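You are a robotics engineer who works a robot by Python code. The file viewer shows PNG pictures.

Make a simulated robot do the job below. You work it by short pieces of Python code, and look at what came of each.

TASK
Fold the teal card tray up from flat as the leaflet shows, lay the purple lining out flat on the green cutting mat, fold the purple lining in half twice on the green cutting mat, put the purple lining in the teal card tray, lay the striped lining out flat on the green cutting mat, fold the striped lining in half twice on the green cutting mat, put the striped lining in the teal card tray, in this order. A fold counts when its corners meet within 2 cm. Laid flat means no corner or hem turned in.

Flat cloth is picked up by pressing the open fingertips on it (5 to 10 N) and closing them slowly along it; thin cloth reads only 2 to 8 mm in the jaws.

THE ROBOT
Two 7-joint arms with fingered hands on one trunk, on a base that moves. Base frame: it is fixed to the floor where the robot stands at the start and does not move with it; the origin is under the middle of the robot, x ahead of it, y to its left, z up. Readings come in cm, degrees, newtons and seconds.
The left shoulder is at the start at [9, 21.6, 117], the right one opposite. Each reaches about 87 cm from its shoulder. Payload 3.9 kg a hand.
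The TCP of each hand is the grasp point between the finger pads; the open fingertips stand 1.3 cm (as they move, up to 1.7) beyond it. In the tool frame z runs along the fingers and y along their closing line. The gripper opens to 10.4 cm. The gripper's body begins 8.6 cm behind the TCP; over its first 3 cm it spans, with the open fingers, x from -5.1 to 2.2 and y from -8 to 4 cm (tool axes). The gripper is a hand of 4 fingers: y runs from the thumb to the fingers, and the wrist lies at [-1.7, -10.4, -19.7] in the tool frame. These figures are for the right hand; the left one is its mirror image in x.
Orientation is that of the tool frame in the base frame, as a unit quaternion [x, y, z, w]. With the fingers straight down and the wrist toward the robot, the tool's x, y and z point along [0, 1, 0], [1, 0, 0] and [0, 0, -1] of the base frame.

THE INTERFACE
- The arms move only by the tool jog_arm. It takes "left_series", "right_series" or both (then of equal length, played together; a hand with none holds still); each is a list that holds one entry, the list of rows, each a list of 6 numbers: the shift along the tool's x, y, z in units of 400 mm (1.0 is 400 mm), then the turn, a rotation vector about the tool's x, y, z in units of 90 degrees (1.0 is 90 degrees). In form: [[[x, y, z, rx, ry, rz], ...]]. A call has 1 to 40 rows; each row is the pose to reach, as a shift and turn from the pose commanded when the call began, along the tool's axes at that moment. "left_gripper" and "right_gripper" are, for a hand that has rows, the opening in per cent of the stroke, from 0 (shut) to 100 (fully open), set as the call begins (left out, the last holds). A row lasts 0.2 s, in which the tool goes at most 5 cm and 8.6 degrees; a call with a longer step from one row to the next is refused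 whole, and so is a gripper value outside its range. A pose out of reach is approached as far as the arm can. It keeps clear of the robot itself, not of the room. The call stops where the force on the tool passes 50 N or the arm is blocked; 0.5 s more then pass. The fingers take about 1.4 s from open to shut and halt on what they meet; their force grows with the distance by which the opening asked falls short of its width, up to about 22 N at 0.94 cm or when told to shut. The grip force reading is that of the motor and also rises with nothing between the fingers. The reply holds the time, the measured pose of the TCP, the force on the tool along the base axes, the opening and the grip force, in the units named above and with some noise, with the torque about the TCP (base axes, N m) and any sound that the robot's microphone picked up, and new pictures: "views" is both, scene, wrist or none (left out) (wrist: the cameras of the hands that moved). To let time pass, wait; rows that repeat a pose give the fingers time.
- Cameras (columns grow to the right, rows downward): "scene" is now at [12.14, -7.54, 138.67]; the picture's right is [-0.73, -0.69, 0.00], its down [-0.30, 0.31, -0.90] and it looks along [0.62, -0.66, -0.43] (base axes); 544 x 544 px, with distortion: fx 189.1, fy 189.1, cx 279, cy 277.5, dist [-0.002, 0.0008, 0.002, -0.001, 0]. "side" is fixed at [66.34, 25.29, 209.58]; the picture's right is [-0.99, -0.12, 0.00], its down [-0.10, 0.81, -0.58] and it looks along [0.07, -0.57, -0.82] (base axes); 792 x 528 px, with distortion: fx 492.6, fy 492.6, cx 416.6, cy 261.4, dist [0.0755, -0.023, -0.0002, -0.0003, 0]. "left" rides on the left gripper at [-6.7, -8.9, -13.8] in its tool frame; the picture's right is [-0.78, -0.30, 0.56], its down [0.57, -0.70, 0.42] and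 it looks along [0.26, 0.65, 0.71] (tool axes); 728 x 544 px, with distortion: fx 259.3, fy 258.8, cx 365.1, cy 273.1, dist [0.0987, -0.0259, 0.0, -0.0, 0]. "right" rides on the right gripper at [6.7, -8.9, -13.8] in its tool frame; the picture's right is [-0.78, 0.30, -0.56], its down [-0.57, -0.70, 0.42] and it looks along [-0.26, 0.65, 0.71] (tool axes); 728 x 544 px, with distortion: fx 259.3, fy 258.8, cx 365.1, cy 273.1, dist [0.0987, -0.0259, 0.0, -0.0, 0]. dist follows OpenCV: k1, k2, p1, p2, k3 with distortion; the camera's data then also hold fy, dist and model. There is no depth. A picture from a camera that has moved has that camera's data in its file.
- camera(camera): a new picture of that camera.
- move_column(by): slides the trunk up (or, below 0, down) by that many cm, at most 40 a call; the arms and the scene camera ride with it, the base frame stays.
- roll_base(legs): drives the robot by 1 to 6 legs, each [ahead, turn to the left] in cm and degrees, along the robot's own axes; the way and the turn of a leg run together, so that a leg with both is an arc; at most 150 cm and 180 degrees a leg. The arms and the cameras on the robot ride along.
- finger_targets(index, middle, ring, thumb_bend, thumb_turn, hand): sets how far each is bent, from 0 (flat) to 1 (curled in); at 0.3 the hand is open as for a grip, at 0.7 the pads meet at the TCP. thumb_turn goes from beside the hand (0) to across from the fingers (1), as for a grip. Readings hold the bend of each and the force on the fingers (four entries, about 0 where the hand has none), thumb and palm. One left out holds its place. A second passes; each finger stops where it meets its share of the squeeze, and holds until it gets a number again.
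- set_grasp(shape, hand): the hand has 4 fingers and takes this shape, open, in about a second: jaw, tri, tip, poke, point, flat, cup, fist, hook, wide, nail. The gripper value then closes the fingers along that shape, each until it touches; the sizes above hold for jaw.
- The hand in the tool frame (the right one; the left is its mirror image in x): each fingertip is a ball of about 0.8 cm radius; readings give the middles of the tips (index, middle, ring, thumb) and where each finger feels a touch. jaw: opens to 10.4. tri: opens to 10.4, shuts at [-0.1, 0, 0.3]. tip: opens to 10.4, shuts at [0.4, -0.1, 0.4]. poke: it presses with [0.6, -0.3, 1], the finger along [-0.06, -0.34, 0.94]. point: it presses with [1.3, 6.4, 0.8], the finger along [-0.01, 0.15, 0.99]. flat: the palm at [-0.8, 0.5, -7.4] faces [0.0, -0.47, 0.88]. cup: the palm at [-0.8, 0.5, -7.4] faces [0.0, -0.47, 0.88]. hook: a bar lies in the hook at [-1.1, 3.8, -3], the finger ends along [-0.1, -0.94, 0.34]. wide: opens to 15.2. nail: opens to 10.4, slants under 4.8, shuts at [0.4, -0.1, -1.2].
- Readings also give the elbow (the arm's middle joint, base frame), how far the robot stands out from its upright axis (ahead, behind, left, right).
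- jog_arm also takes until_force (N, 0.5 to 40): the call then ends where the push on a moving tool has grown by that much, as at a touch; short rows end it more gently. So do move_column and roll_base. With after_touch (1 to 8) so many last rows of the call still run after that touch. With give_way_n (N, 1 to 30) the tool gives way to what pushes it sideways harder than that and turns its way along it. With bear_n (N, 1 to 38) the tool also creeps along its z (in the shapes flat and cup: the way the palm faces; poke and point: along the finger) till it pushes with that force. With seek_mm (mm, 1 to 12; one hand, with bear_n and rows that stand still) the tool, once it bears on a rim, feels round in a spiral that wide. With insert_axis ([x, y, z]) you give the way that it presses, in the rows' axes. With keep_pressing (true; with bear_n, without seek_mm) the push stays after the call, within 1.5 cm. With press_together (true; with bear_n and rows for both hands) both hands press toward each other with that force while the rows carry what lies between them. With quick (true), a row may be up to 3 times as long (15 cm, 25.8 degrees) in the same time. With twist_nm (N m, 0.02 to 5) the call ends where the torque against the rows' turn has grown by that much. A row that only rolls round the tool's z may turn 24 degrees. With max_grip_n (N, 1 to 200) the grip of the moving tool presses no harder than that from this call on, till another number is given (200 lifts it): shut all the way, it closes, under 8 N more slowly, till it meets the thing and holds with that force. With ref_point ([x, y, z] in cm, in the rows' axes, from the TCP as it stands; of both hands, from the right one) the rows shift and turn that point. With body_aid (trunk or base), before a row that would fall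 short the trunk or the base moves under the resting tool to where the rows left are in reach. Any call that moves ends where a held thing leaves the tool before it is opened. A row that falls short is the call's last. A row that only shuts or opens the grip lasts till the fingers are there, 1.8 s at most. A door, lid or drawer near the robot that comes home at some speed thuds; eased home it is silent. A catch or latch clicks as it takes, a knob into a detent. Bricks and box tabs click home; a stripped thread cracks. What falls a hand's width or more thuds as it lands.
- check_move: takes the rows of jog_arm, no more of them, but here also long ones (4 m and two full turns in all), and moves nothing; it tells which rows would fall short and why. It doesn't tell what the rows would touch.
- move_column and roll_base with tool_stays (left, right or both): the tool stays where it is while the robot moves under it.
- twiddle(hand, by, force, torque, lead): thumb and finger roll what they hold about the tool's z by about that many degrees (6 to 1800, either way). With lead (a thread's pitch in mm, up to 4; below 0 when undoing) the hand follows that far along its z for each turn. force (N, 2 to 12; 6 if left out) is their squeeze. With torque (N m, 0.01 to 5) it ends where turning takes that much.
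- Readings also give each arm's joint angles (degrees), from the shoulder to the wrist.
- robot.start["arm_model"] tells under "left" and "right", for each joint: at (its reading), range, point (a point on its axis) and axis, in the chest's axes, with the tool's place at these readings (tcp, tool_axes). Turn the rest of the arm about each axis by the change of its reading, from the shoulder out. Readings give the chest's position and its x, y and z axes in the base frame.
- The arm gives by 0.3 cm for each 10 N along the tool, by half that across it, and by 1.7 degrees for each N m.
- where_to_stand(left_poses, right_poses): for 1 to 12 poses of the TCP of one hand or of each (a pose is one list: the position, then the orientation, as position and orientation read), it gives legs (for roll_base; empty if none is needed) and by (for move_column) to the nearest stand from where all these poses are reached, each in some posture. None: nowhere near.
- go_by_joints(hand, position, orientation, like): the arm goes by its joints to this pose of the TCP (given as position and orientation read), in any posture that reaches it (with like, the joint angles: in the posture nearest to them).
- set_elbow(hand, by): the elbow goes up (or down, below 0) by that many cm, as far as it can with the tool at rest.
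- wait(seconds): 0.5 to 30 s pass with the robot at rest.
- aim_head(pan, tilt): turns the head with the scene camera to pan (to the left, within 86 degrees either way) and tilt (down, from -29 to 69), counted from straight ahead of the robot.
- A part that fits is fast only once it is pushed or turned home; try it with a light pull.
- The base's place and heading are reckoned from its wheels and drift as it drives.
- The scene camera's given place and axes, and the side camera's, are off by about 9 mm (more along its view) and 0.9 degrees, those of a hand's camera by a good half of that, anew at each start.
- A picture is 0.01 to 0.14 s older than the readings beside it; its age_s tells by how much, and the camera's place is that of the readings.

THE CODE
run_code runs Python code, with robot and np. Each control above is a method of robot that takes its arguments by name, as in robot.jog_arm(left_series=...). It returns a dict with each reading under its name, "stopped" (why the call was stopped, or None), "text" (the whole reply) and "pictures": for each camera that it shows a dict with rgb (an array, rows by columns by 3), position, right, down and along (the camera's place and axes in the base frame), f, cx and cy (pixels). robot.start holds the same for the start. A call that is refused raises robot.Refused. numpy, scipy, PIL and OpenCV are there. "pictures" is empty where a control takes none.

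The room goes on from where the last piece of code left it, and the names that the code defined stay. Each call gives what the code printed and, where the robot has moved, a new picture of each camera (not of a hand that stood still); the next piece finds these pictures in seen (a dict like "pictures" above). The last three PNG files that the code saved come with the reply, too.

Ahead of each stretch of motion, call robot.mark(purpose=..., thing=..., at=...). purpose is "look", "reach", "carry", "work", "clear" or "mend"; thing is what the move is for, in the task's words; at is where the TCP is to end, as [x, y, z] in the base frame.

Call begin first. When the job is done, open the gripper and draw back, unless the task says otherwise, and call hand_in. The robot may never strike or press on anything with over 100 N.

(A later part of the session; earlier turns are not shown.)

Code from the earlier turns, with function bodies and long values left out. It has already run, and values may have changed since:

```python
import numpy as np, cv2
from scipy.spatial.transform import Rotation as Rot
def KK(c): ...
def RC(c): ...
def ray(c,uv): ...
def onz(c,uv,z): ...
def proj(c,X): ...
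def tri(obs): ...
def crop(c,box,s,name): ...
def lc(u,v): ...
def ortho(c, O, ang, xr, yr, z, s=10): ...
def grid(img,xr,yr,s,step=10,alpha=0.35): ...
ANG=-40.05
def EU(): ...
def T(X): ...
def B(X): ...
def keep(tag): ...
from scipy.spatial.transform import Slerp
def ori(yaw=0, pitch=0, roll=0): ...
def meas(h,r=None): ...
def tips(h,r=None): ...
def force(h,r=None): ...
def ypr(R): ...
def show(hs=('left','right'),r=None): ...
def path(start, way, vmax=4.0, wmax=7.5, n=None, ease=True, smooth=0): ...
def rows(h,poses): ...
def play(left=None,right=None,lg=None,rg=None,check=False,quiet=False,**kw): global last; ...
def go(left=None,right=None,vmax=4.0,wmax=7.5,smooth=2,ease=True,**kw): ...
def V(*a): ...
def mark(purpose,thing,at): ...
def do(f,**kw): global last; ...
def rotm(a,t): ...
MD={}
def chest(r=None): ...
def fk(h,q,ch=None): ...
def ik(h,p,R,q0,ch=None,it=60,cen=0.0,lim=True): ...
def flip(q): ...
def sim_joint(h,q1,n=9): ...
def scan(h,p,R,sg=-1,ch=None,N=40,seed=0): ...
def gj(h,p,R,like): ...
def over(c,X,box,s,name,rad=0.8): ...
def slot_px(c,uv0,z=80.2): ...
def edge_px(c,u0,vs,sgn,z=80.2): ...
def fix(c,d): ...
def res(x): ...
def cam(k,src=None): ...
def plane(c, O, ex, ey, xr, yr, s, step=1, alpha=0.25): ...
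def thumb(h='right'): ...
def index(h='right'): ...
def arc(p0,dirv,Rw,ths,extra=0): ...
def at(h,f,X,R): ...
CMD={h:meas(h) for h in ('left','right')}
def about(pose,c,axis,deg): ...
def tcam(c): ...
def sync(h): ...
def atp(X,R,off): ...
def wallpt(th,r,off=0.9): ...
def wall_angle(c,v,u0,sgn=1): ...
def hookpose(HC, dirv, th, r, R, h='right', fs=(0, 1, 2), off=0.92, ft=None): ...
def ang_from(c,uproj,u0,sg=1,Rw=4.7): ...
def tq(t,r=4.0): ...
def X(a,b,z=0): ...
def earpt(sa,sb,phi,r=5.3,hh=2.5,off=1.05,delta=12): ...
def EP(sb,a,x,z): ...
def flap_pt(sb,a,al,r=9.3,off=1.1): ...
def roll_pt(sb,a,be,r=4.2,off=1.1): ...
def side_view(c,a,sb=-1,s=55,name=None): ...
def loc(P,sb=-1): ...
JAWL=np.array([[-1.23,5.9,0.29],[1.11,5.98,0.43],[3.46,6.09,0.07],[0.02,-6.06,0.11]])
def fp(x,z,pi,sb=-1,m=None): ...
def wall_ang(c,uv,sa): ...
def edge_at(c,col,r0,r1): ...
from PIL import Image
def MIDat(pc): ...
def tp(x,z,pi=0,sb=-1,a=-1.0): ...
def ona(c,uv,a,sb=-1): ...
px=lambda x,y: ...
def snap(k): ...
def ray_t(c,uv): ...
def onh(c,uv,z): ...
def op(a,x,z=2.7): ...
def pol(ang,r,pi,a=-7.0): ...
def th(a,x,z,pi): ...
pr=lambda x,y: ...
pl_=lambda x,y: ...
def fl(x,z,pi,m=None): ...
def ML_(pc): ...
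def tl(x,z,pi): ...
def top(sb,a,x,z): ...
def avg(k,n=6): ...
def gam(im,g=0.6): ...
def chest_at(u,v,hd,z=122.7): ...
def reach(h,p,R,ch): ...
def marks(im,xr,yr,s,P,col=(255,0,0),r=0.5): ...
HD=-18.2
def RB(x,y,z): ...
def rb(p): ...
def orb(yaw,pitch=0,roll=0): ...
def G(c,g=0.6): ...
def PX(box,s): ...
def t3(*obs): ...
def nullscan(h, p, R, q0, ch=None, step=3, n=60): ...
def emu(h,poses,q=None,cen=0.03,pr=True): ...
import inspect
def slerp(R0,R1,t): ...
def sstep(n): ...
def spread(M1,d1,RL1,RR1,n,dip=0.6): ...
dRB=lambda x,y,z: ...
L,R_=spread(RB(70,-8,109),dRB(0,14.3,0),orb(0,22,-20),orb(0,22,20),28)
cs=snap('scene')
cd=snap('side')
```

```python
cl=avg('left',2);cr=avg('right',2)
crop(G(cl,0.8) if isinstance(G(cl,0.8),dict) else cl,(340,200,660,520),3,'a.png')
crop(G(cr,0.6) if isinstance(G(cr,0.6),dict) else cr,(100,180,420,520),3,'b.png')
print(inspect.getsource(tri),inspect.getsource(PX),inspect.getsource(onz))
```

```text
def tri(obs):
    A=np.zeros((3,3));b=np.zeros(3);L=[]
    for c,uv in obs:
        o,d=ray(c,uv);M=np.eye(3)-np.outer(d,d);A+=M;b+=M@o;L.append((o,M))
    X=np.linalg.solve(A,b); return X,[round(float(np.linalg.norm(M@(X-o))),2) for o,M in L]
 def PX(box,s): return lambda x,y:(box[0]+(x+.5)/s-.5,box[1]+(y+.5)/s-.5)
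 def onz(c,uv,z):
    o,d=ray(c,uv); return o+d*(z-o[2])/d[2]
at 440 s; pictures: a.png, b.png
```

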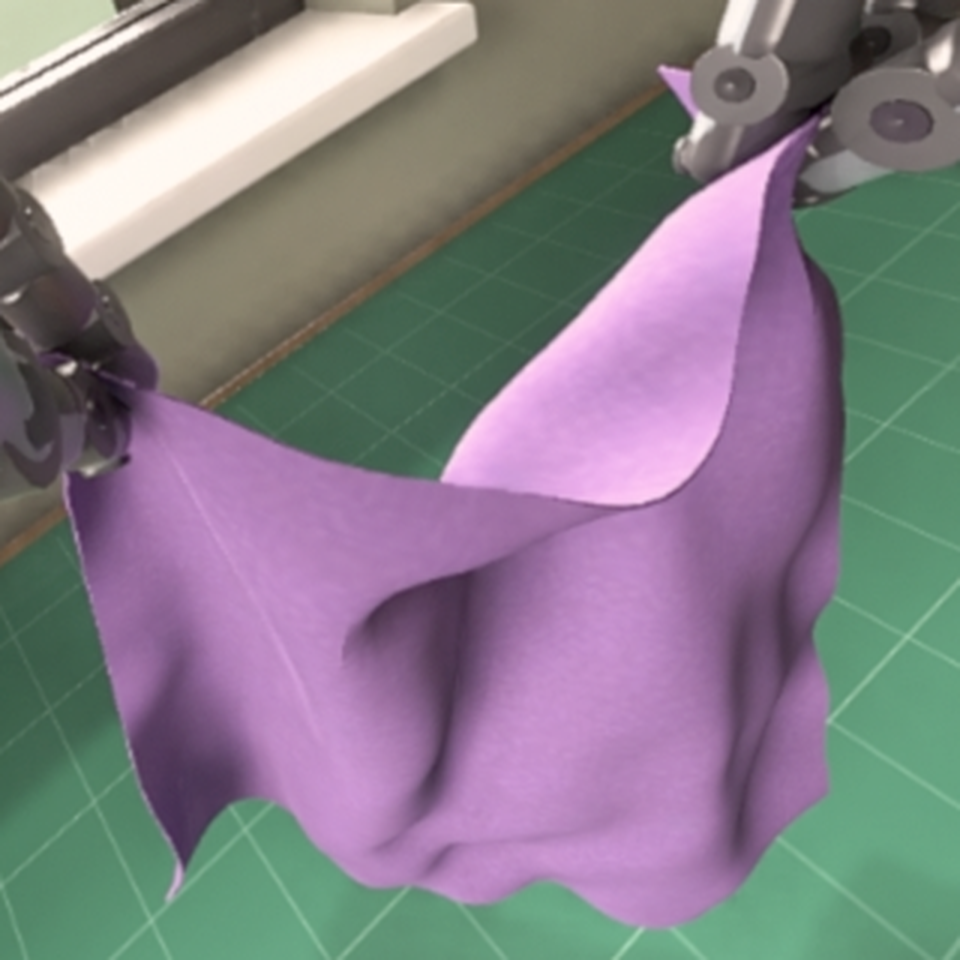

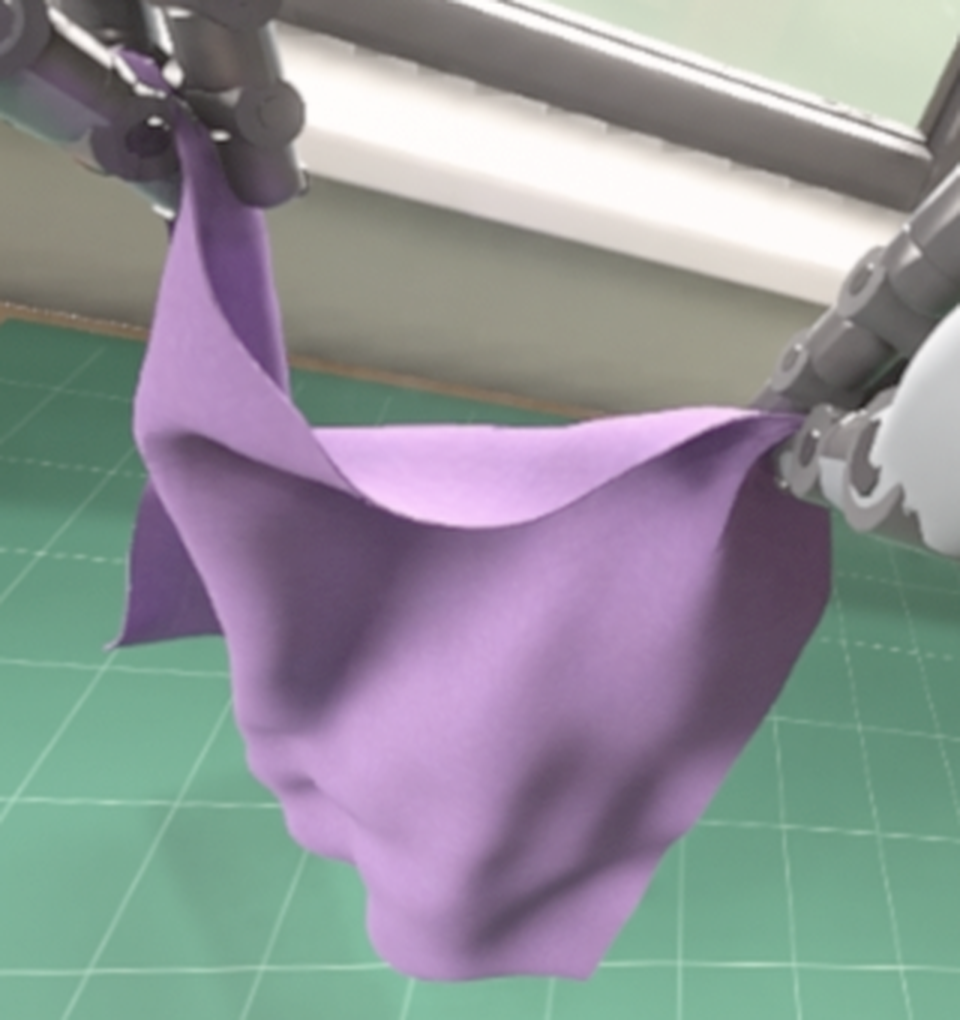

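```python
pa=PX((340,200,660,520),3);pb=PX((100,180,420,520),3)
EL=np.array([pa(*p) for p in [(135,392),(210,410),(320,458),(440,482),(540,497),(630,506),(690,478),(725,420),(742,300),(768,190),(810,125)]])
ER=np.array([pb(*p) for p in [(185,110),(192,210),(220,305),(285,400),(345,480),(400,515),(470,528),(550,515),(650,465),(740,418),(795,420)]])
def res(E,n):
    s=np.r_[0,np.cumsum(np.linalg.norm(np.diff(E,axis=0),axis=1))];t=np.linspace(0,s[-1],n);return np.c_[np.interp(t,s,E[:,0]),np.interp(t,s,E[:,1])]
A_=res(EL,25);B_=res(ER,120)
for a in A_:
    o=[t3((cl,a),(cr,b)) for b in B_];e=np.array([x[1][0] for x in o])
    loc=[i for i in range(len(e)) if e[i]<=e[max(0,i-1)] and e[i]<=e[min(len(e)-1,i+1)] and e[i]<0.3]
    print(a.round(),[(i,rb(o[i][0]).round(1),e[i]) for i in loc][:3])
print('BL',[(rb(q),e) for q,e in [t3((cl,pa(168,902)),(cr,pb(106,649)))]])
print('BR',[(rb(q),e) for q,e in [t3((cl,pa(828,792)),(cr,pb(590,978)))]])
print(rb(tips('left')),rb(tips('right')))
```

```text
[385. 330.] [(7, array([ 68.9,  -1.8, 110.1]), np.float64(0.02))]
[398. 333.] [(9, array([ 68.2,  -2.4, 110.2]), np.float64(0.03)), (10, array([ 68.3,  -2.4, 110.1]), np.float64(0.03)), (103, array([198.9,  -4.4,  -8.6]), np.float64(0.1))]
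[410. 337.] [(12, array([ 67.7,  -2.9, 110.2]), np.float64(0.03)), (13, array([ 67.7,  -2.9, 110.1]), np.float64(0.03)), (100, array([128.5,  -7.1,  51.7]), np.float64(0.01))]
[423. 342.] [(17, array([ 67.4,  -3.4, 109.8]), np.float64(0.01)), (96, array([104. ,  -7.7,  72.2]), np.float64(0.0))]
[435. 347.] [(21, array([ 67. ,  -3.8, 109.5]), np.float64(0.0)), (92, array([91.6, -8. , 82.6]), np.float64(0.02))]
[447. 352.] [(25, array([ 66.7,  -4.3, 109.2]), np.float64(0.01)), (88, array([84.2, -8.1, 88.8]), np.float64(0.05))]
[460. 355.] [(29, array([ 66.5,  -4.8, 109. ]), np.float64(0.01)), (86, array([79.7, -8.5, 92.9]), np.float64(0.04))]
[473. 358.] [(34, array([ 66.3,  -5.3, 108.7]), np.float64(0.01)), (83, array([76.1, -8.7, 96.2]), np.float64(0.01))]
[486. 360.] [(38, array([ 66.1,  -5.8, 108.5]), np.float64(0.01)), (80, array([73.3, -8.7, 98.9]), np.float64(0.03))]
[499. 362.] [(42, array([ 65.9,  -6.3, 108.3]), np.float64(0.01)), (77, array([ 71.1,  -8.8, 101.1]), np.float64(0.02))]
[512. 364.] [(47, array([ 65.8,  -6.8, 107.9]), np.float64(0.01)), (57, array([ 66.8,  -7.4, 106.2]), np.float64(0.22)), (59, array([ 67. ,  -7.5, 105.8]), np.float64(0.23))]
[526. 366.] [(51, array([ 65.7,  -7.3, 107.7]), np.float64(0.01)), (56, array([ 66.1,  -7.6, 106.9]), np.float64(0.1)), (58, array([ 66.3,  -7.7, 106.6]), np.float64(0.11))]
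[539. 367.] [(54, array([ 65.4,  -7.7, 107.7]), np.float64(0.01)), (55, array([ 65.5,  -7.8, 107.6]), np.float64(0.01)), (56, array([ 65.6,  -7.9, 107.4]), np.float64(0.01))]
[552. 367.] [(55, array([ 65.1,  -8. , 108. ]), np.float64(0.05)), (57, array([ 65.2,  -8.2, 107.7]), np.float64(0.04)), (58, array([ 65.3,  -8.2, 107.6]), np.float64(0.04))]
[564. 362.] [(55, array([ 64.7,  -8.3, 108.6]), np.float64(0.0)), (57, array([ 64.9,  -8.4, 108.3]), np.float64(0.01)), (58, array([ 64.9,  -8.5, 108.2]), np.float64(0.01))]
[573. 353.] [(49, array([ 64.1,  -8.1, 109.8]), np.float64(0.0)), (57, array([ 64.6,  -8.6, 108.9]), np.float64(0.12)), (59, array([ 64.7,  -8.8, 108.6]), np.float64(0.13))]
[580. 342.] [(41, array([ 63.6,  -7.9, 111. ]), np.float64(0.01)), (42, array([ 63.6,  -8. , 110.9]), np.float64(0.01)), (57, array([ 64.4,  -8.9, 109.4]), np.float64(0.28))]
[583. 329.] [(32, array([ 63.2,  -7.7, 112.1]), np.float64(0.01)), (33, array([ 63.3,  -7.7, 112. ]), np.float64(0.01)), (84, array([ 66.8, -11.1, 107.2]), np.float64(0.02))]
[585. 316.] [(25, array([ 63. ,  -7.5, 112.9]), np.float64(0.01)), (89, array([ 67.2, -11.6, 107.6]), np.float64(0.01))]
[587. 303.] [(19, array([ 62.9,  -7.4, 113.5]), np.float64(0.0)), (94, array([ 67.6, -12. , 107.9]), np.float64(0.01))]
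[589. 290.] [(14, array([ 62.8,  -7.4, 114. ]), np.float64(0.01)), (99, array([ 67.9, -12.5, 108.4]), np.float64(0.02))]
[592. 277.] [(9, array([ 62.7,  -7.4, 114.5]), np.float64(0.01)), (103, array([ 68.1, -12.9, 108.8]), np.float64(0.03)), (104, array([ 68.3, -13. , 108.8]), np.float64(0.03))]
[595. 264.] [(5, array([ 62.7,  -7.4, 114.9]), np.float64(0.0)), (108, array([ 68.5, -13.4, 109.3]), np.float64(0.01))]
[602. 252.] [(2, array([ 62.6,  -7.5, 115.2]), np.float64(0.01)), (112, array([ 68.6, -13.8, 109.8]), np.float64(0.01))]
[610. 241.] [(0, array([ 62.5,  -7.6, 115.4]), np.float64(0.05)), (118, array([ 69.1, -14.7, 109.8]), np.float64(0.01))]
BL [(array([72.84,  4.75, 84.79]), [0.07, 0.07])]
BR [(array([ 69.44, -16.66,  84.47]), [0.11, 0.11])]
[[ 70.47  -1.66 109.28]
 [ 70.82   0.11 108.81]
 [ 70.54   1.97 108.48]
 [ 69.94  -0.52 108.8 ]] [[ 69.95 -14.33 109.03]
 [ 69.97 -16.01 108.45]
 [ 69.95 -17.84 108.18]
 [ 69.56 -15.42 108.58]]
at 440 s; pictures: none, as the robot has not moved
```

```python
pl=RB(74,0.7,108.2);pr=RB(74,-16.7,108.2)
mark('carry','purple lining',pl)
go(left=[(pl,orb(0,22,-18))],right=[(pr,orb(0,22,18))],vmax=0.8,until_force=5)
print(rb(meas('left')[0]),rb(meas('right')[0]))
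cs=snap('scene');crop(cs,(260,100,460,300),5,'a.png')
```

```text
t 442.8 stopped None ["left joints allow a turn about the tool's z of: [100.0, -110.0]", "right joints allow a turn about the tool's z of: [140.0, -100.0]", 'stops so far: 2, the hardest at 71 N']
  left p [111.19 -34.77 108.47] ypr [-18.2  21.8 -18.2] F [0.5 0.5 0. ] open 0.0 grip 21.3 ff [0.1, 0.0, 0.1, 0.0, 0.1, 0.0] elb [ 83.   6. 135.] q [ 110   46 -124   91   23  -26  134]
  right p [105.47 -51.18 108.39] ypr [-18.3  22.2  17.9] F [ 0.7  0.6 -0.6] open 0.0 grip 22.4 ff [0.1, 0.0, 0.0, 0.0, 0.0, 0.0] elb [ 55. -60. 133.] q [ 100   68 -118   95   14  -16  123]
[ 74.25   0.65 108.47] [ 73.94 -16.72 108.39]
at 444 s; pictures: scene, right, left, side, a.png
```

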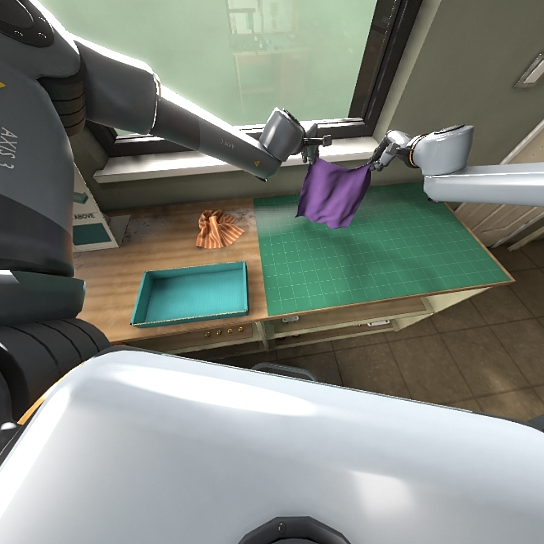

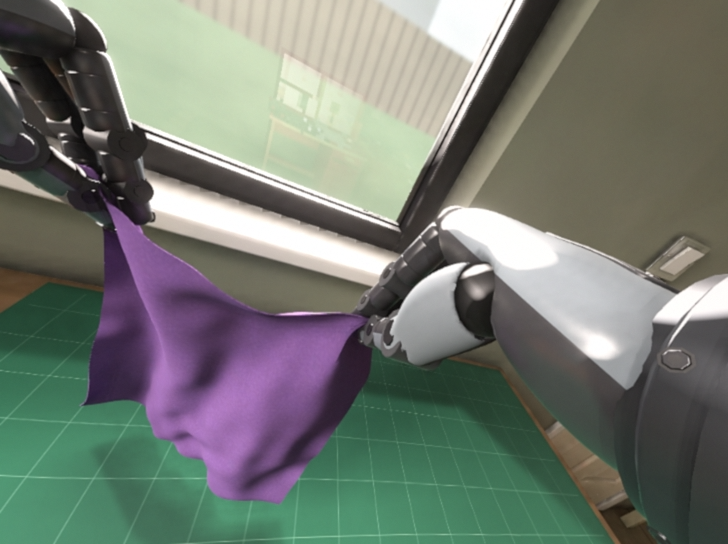

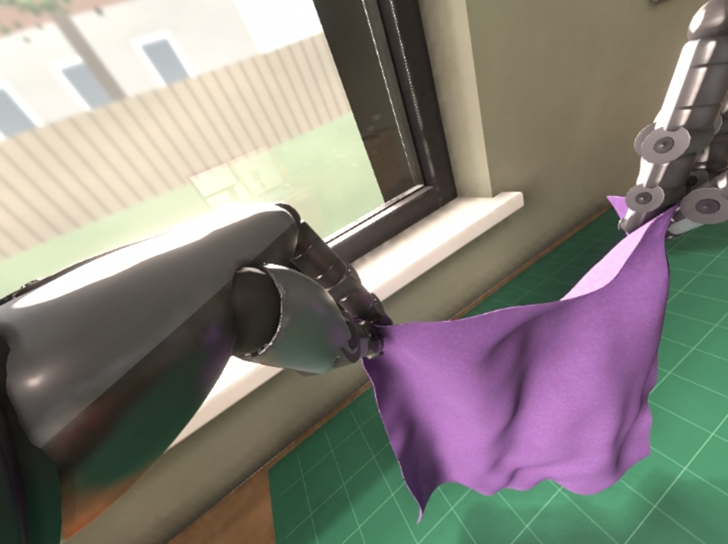

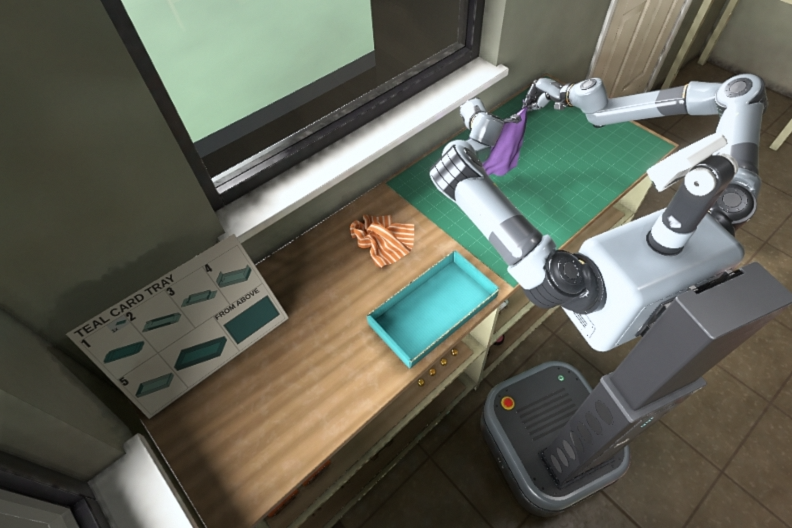

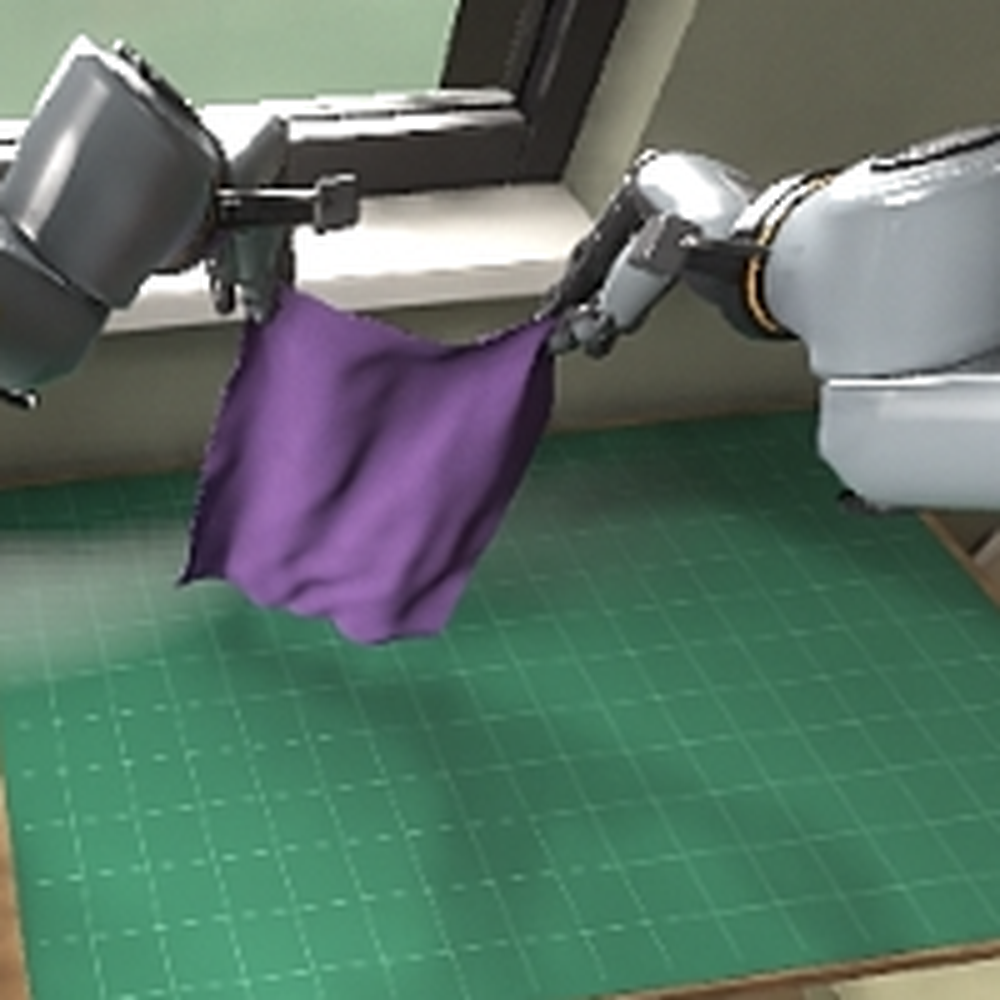

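```python
def pair(x,z,half,pit,ro,yc=-8.0,yaw=0):
    return (RB(x,yc+half,z),orb(-yaw,pit,-ro)),(RB(x,yc-half,z),orb(yaw,pit,ro))
W=[pair(70.5,104,8.8,23,18),pair(61,94.5,8.9,27,16),pair(54,87,9.0,31,15),pair(49.8,83.3,9.0,34,15)]
n=22
L=path(CMD['left'],[w[0] for w in W],n=n,smooth=3);R_=path(CMD['right'],[w[1] for w in W],n=n,smooth=3)
emu('left',L);emu('right',R_)
c=play(left=L,right=R_,check=True)
if 'every row' in c['text']:
    mark('carry','purple lining',L[-1][0])
    play(left=L,right=R_)
    cs=snap('scene');crop(cs,(240,160,440,340),5,'a.png')
```

```text
left end [ 29.  44. -84. 106. -46. -62. 121.] maxstep 5 err 0.0 elb [ 73.  18. 103.]
right end [  9.  66. -62. 109. -62. -39. 135.] maxstep 5 err 0.0 elb [ 37. -61. 109.]
every row is in reach
left fingertips at the last pose, as now bent (base frame): [[49.7, -78.0, 83.6], [51.4, -77.4, 83.4], [52.8, -76.2, 83.1], [50.4, -77.1, 83.2]]
right fingertips at the last pose, as now bent (base frame): [[35.5, -86.3, 83.2], [34.0, -87.3, 82.8], [32.4, -88.2, 82.6], [34.4, -86.6, 82.9]]
t 448.6 stopped None ["left joints allow a turn about the tool's z of: [150.0, -130.0]", "right joints allow a turn about the tool's z of: [160.0, -140.0]", 'stops so far: 2, the hardest at 71 N']
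  left p [ 88.29 -26.87  83.58] ypr [-17.9  33.8 -14.8] F [-0.4  0.  -0.5] open 0.0 grip 22.1 ff [0.0, 0.0, 0.1, 0.0, 0.0, 0.1] elb [ 83.  11. 114.] q [  64   42 -119  108  -30  -78  145]
  right p [ 82.36 -44.05  83.22] ypr [-18.3  33.8  14.9] F [ 0.2  0.2 -0.5] open 0.0 grip 22.2 ff [0.0, 0.0, 0.0, 0.1, 0.0, 0.0] elb [ 47. -63. 117.] q [  50   71 -109  111  -55  -57  153]
at 449 s; pictures: scene, right, left, side, a.png
```

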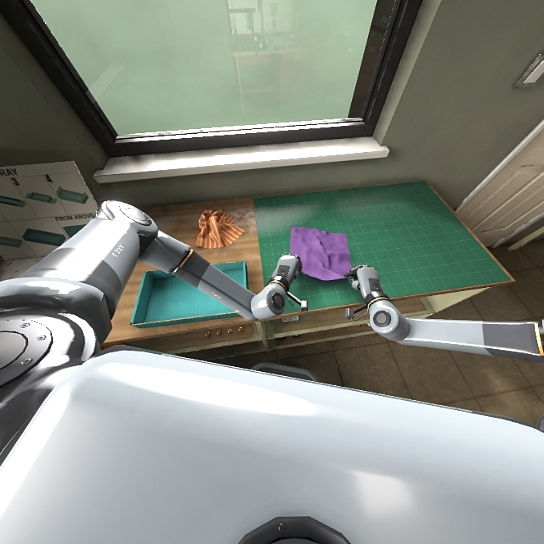

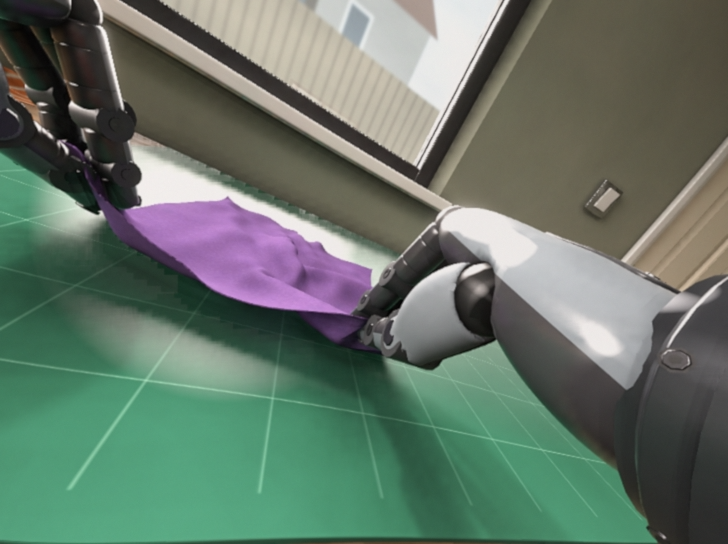

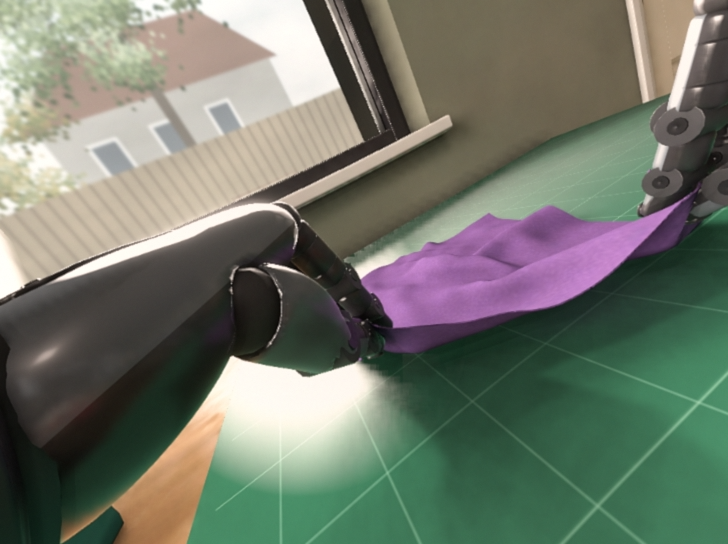

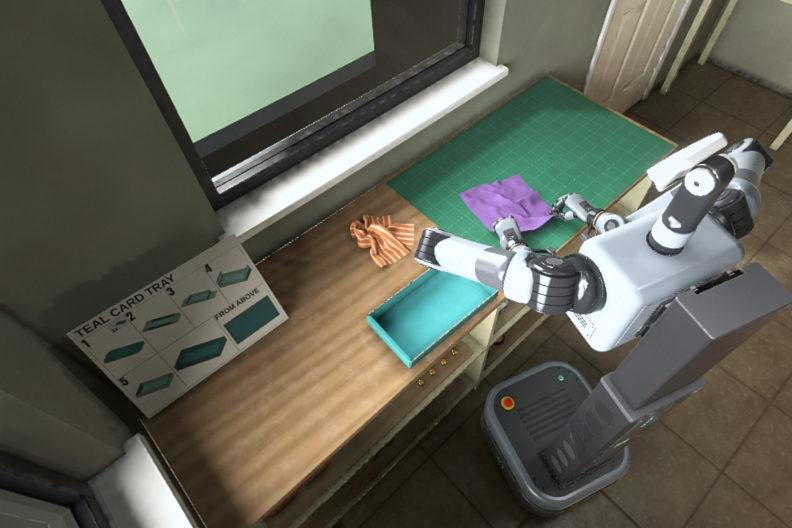

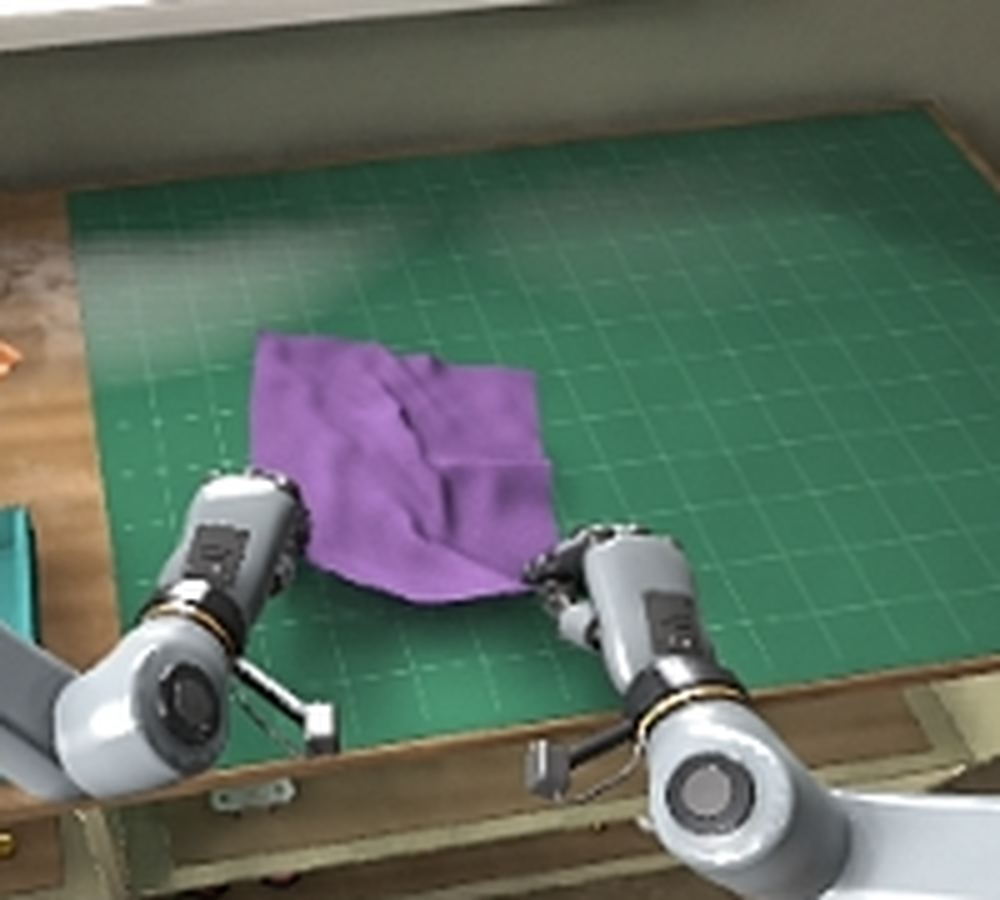

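```python
W=[pair(49.3,83.7,9.1,33,15),pair(47,88,10,25,10),pair(47,93,11.5,15,5)]
L=[CMD['left']]*3+path(CMD['left'],[w[0] for w in W],n=9,smooth=2);R_=[CMD['right']]*3+path(CMD['right'],[w[1] for w in W],n=9,smooth=2)
mark('clear','purple lining',L[-1][0])
play(left=L,right=R_,lg=35,rg=35)
cs=avg('scene',4);crop(cs,(240,160,440,340),5,'a.png')
def orthoRB(c,xr,yr,z=80.6,s=20):
    O=B(RB(0,0,0));return ortho(c,O[:2],ANG+HD,xr,yr,z,s)
xr=(40,82);yr=(-28,12)
Image.fromarray(grid(orthoRB(cs,xr,yr),xr,yr,20,5,0.25)).save('b.png')
```

```text
t 452.5 stopped None ["left joints allow a turn about the tool's z of: [330.0, -60.0]", "right joints allow a turn about the tool's z of: [90.0, -360.0]", 'stops so far: 2, the hardest at 71 N']
  left p [ 86.25 -23.72  93.49] ypr [-18.1  14.8  -4.7] F [-0.6  0.4  0.8] open 3.62 grip 0.0 ff [0.1, 0.1, 0.0, 0.1, 0.0, 0.1] elb [ 84.  15. 123.] q [  78   56 -110  136    7  -78  123]
  right p [ 78.82 -45.28  93.08] ypr [-18.1  15.1   5.1] F [0.7 0.2 0. ] open 3.66 grip 0.2 ff [0.1, 0.0, 0.0, 0.0, 0.0, 0.0] elb [ 42. -65. 127.] q [  68   92 -113  140  -12  -51  118]
at 453 s; pictures: scene, right, left, side, a.png, b.png
```

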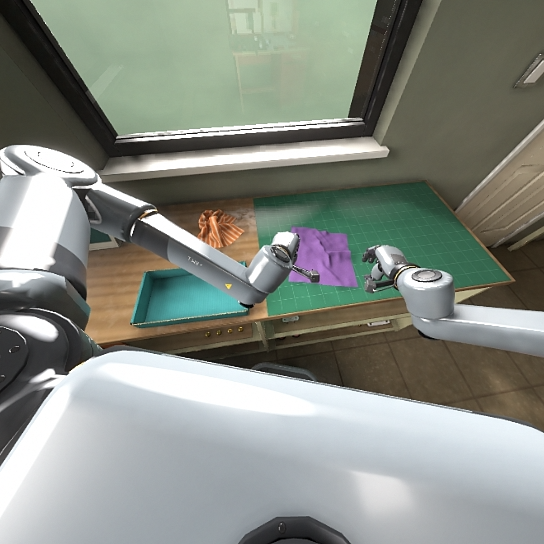

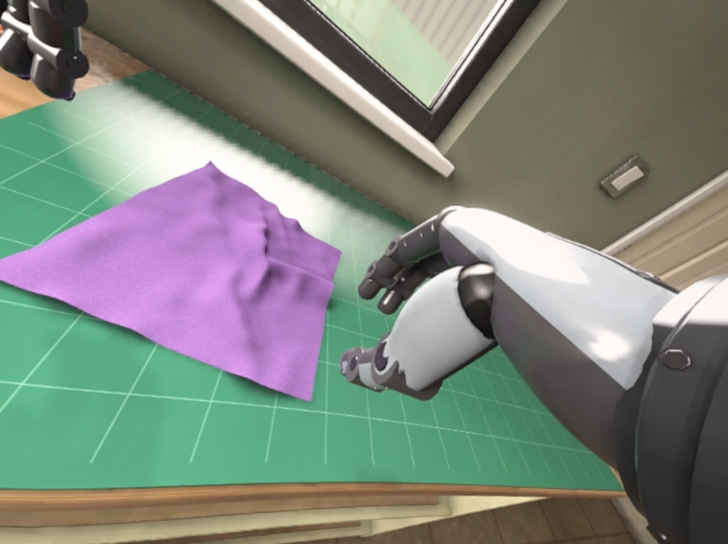

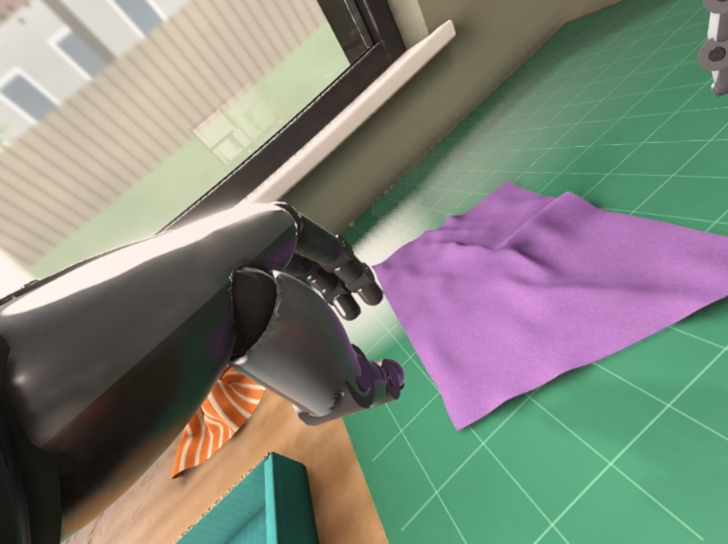

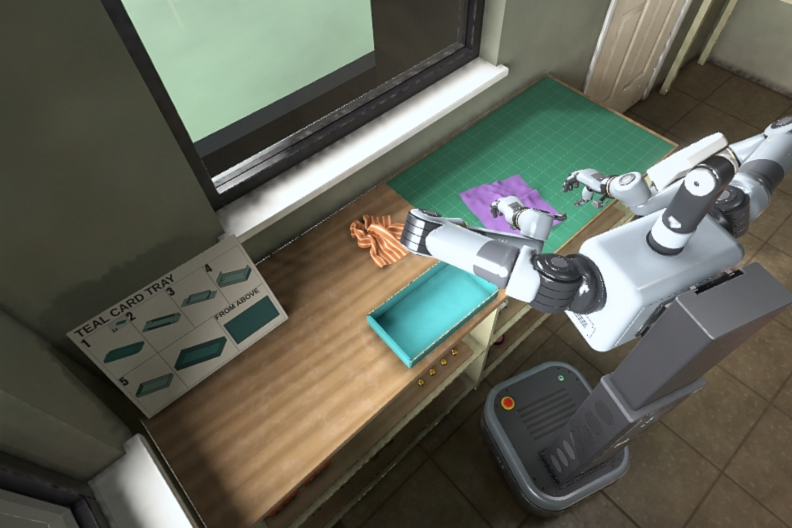

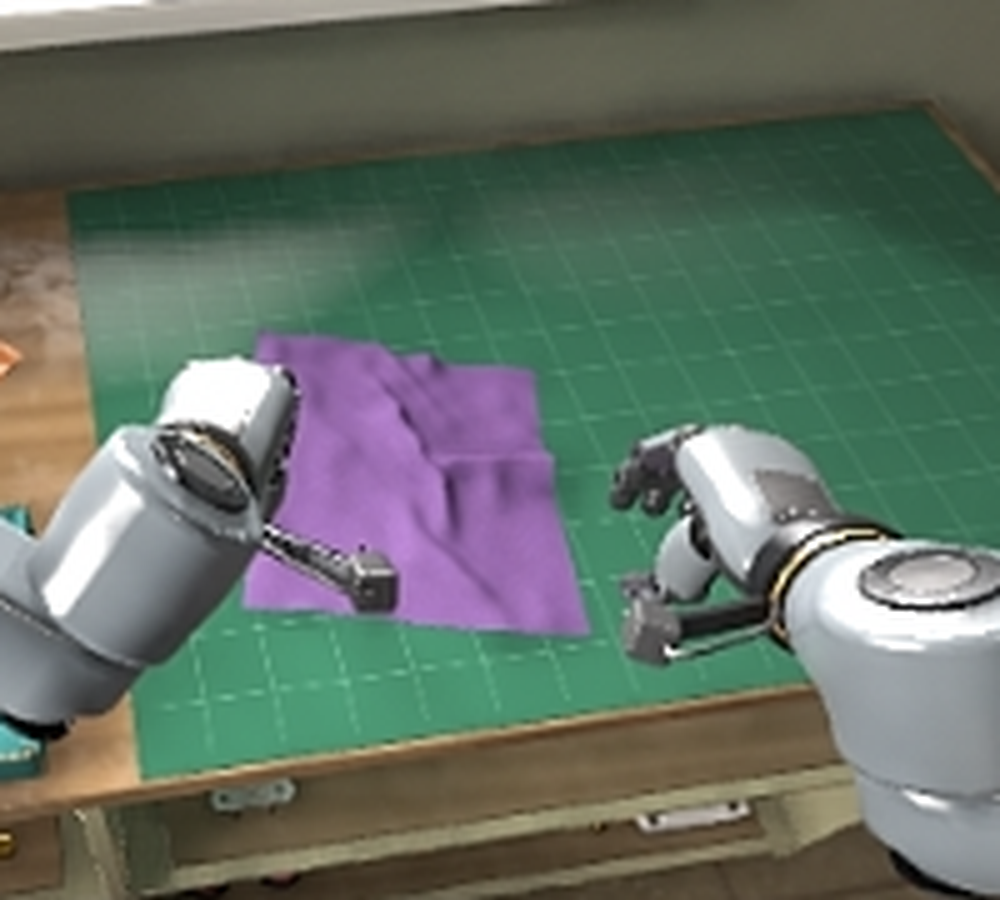

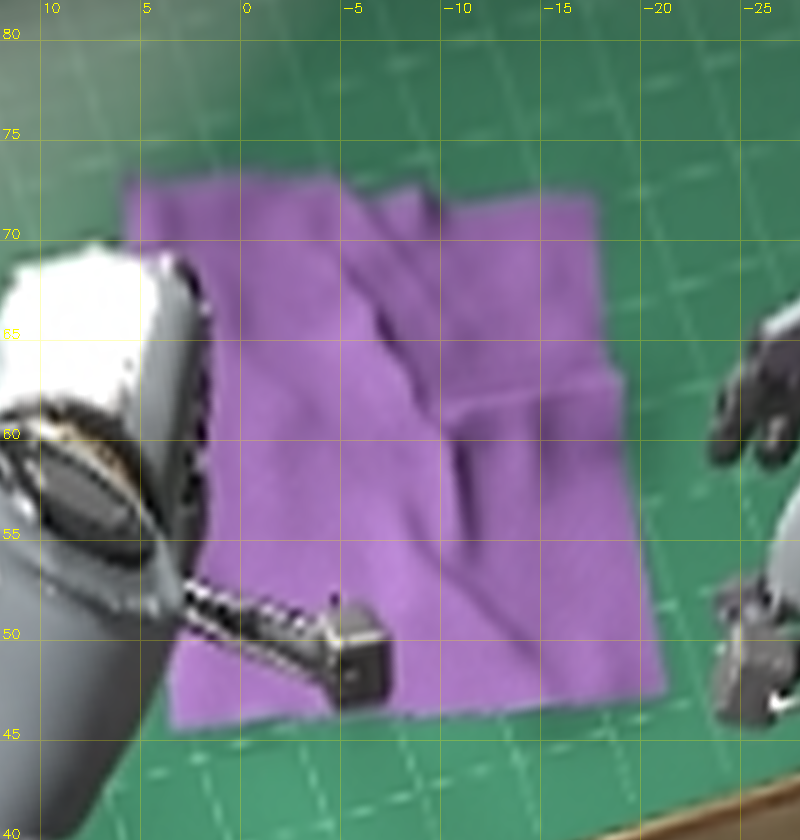

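```python
cl=avg('left',3);cr=avg('right',3);cd=avg('side',3)
crop(cr,(0,140,360,420),3,'a.png');crop(cl,(360,160,728,440),3,'b.png')
Image.fromarray(np.hstack([grid(orthoRB(c,xr,yr,80.5,16),xr,yr,16,5,0.25) for c in (cl,cr,cd)])).save('c.png')
```

```text
at 453 s; pictures: a.png, b.png, c.png
```

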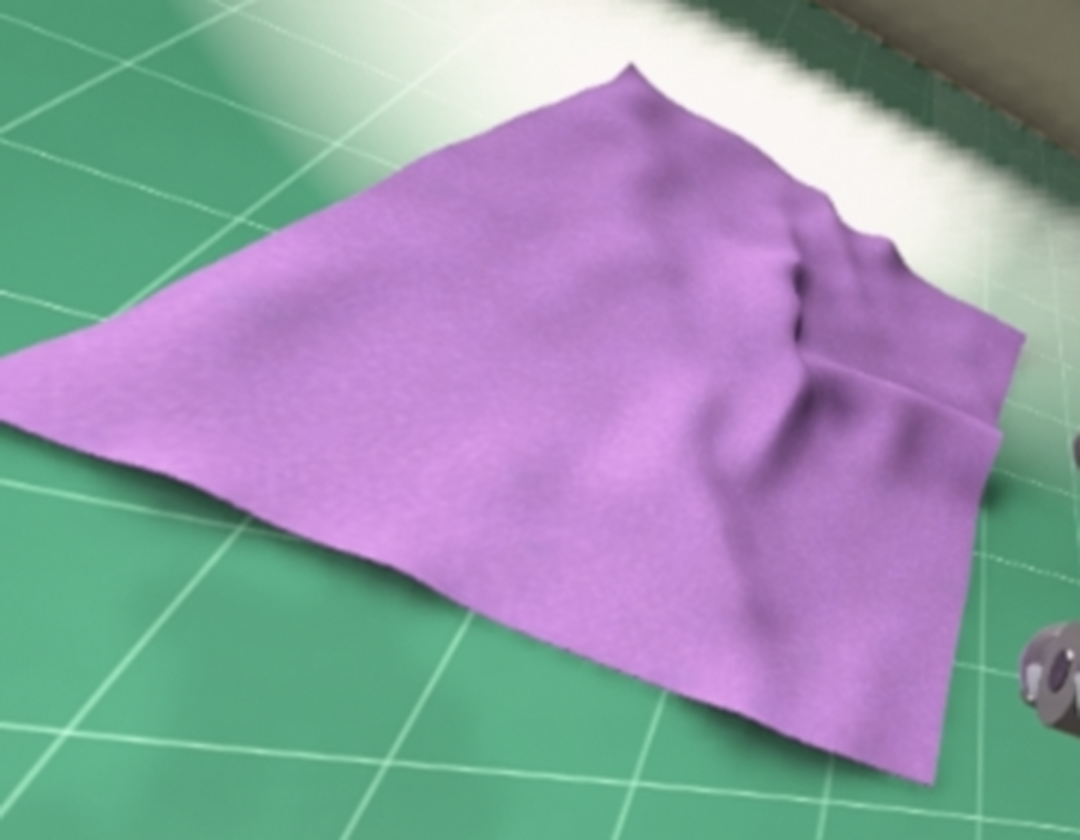

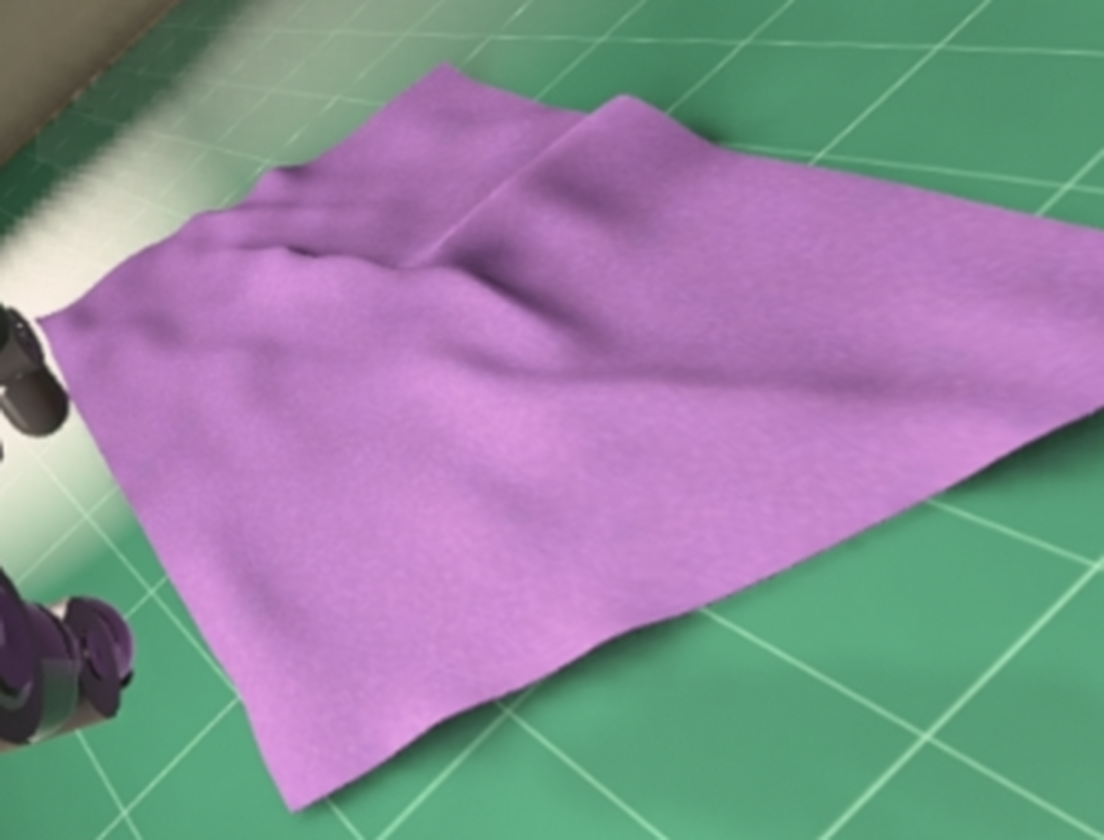

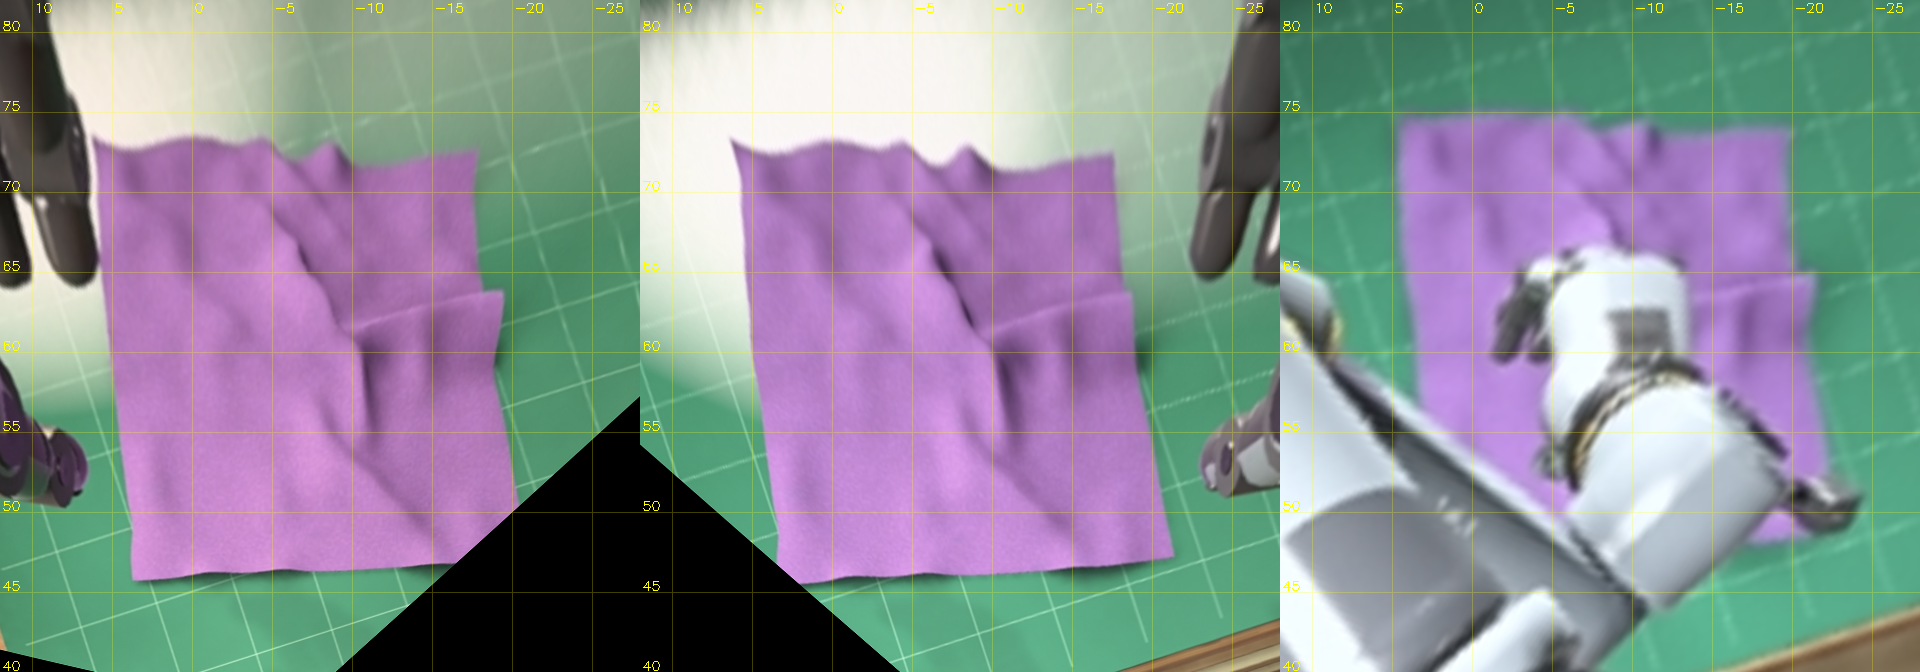

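```python
pr_=PX((0,140,360,420),3);pl_=PX((360,160,728,440),3)
for nm,a,b in (('FL',(631,63),(38,319)),('FR',(1026,336),(445,63)),('ridge',(1002,433),(626,96)),('bump',(885,238),(275,167)),('mid',(805,360),(410,266)),('mid2',(795,258),(280,248))):
    q,e=t3((cr,pr_(*a)),(cl,pl_(*b)));print(nm,rb(q),e)
print('NR',rb(T(onz(cr,pr_(934,785),80.5))),'NL',rb(T(onz(cl,pl_(295,811),80.5))))
print(JAWL)
```

```text
FL [72.47  5.91 80.98] [0.01, 0.01]
FR [ 71.94 -17.55  80.78] [0.04, 0.04]
ridge [ 62.11 -18.42  81.81] [0.0, 0.0]
bump [70.79 -8.54 81.82] [0.09, 0.09]
mid [61.41 -9.51 80.28] [0.19, 0.19]
mid2 [65.91 -6.23 81.18] [0.08, 0.08]
NR [ 47.26 -21.41  80.5 ] NL [45.73  3.6  80.5 ]
[[-1.23  5.9   0.29]
 [ 1.11  5.98  0.43]
 [ 3.46  6.09  0.07]
 [ 0.02 -6.06  0.11]]
at 453 s; pictures: none, as the robot has not moved
```

```python
CY=4.0
ex=V(np.cos(np.radians(CY)),np.sin(np.radians(CY)));ey=V(-ex[1],ex[0])
def CP(c,a,b,z): 
    p=np.array(c[:2])+a*ex+b*ey;return RB(p[0],p[1],z)
FL=V(72.47,5.91);FR=V(71.94,-17.55);NL=V(45.73,3.6);NR=V(47.26,-21.41)
RP=orb(CY,-1.5,0)
hl=CP(FL,-3.3,-2.0,86.5);hr=CP(FR,-4.6,2.3,84.5)
L=path(CMD['left'],[(RB(60,4,92),orb(2,5,-2)),(hl,RP)],vmax=3,smooth=2,n=12);R_=path(CMD['right'],[(RB(59,-17.5,91),orb(2,5,2)),(hr,RP)],vmax=3,smooth=2,n=12)
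emu('left',L);emu('right',R_)
c=play(left=L,right=R_,check=True)
```

```text
left end [ 72.  33. -89.  77.  43. -57.  83.] maxstep 7 err 0.0 elb [ 84.   4. 117.]
right end [ 69.  52. -94.  88.  42. -42.  75.] maxstep 7 err 0.0 elb [ 59. -59. 119.]
every row is in reach
left fingertips at the last pose, as now bent (base frame): [[63.6, -95.1, 86.3], [65.2, -93.9, 86.4], [66.9, -92.7, 86.8], [61.2, -90.3, 86.6]]
right fingertips at the last pose, as now bent (base frame): [[47.4, -102.2, 84.1], [45.7, -103.3, 84.1], [44.0, -104.6, 84.5], [43.5, -98.4, 84.3]]
at 453 s; pictures: scene, side
```

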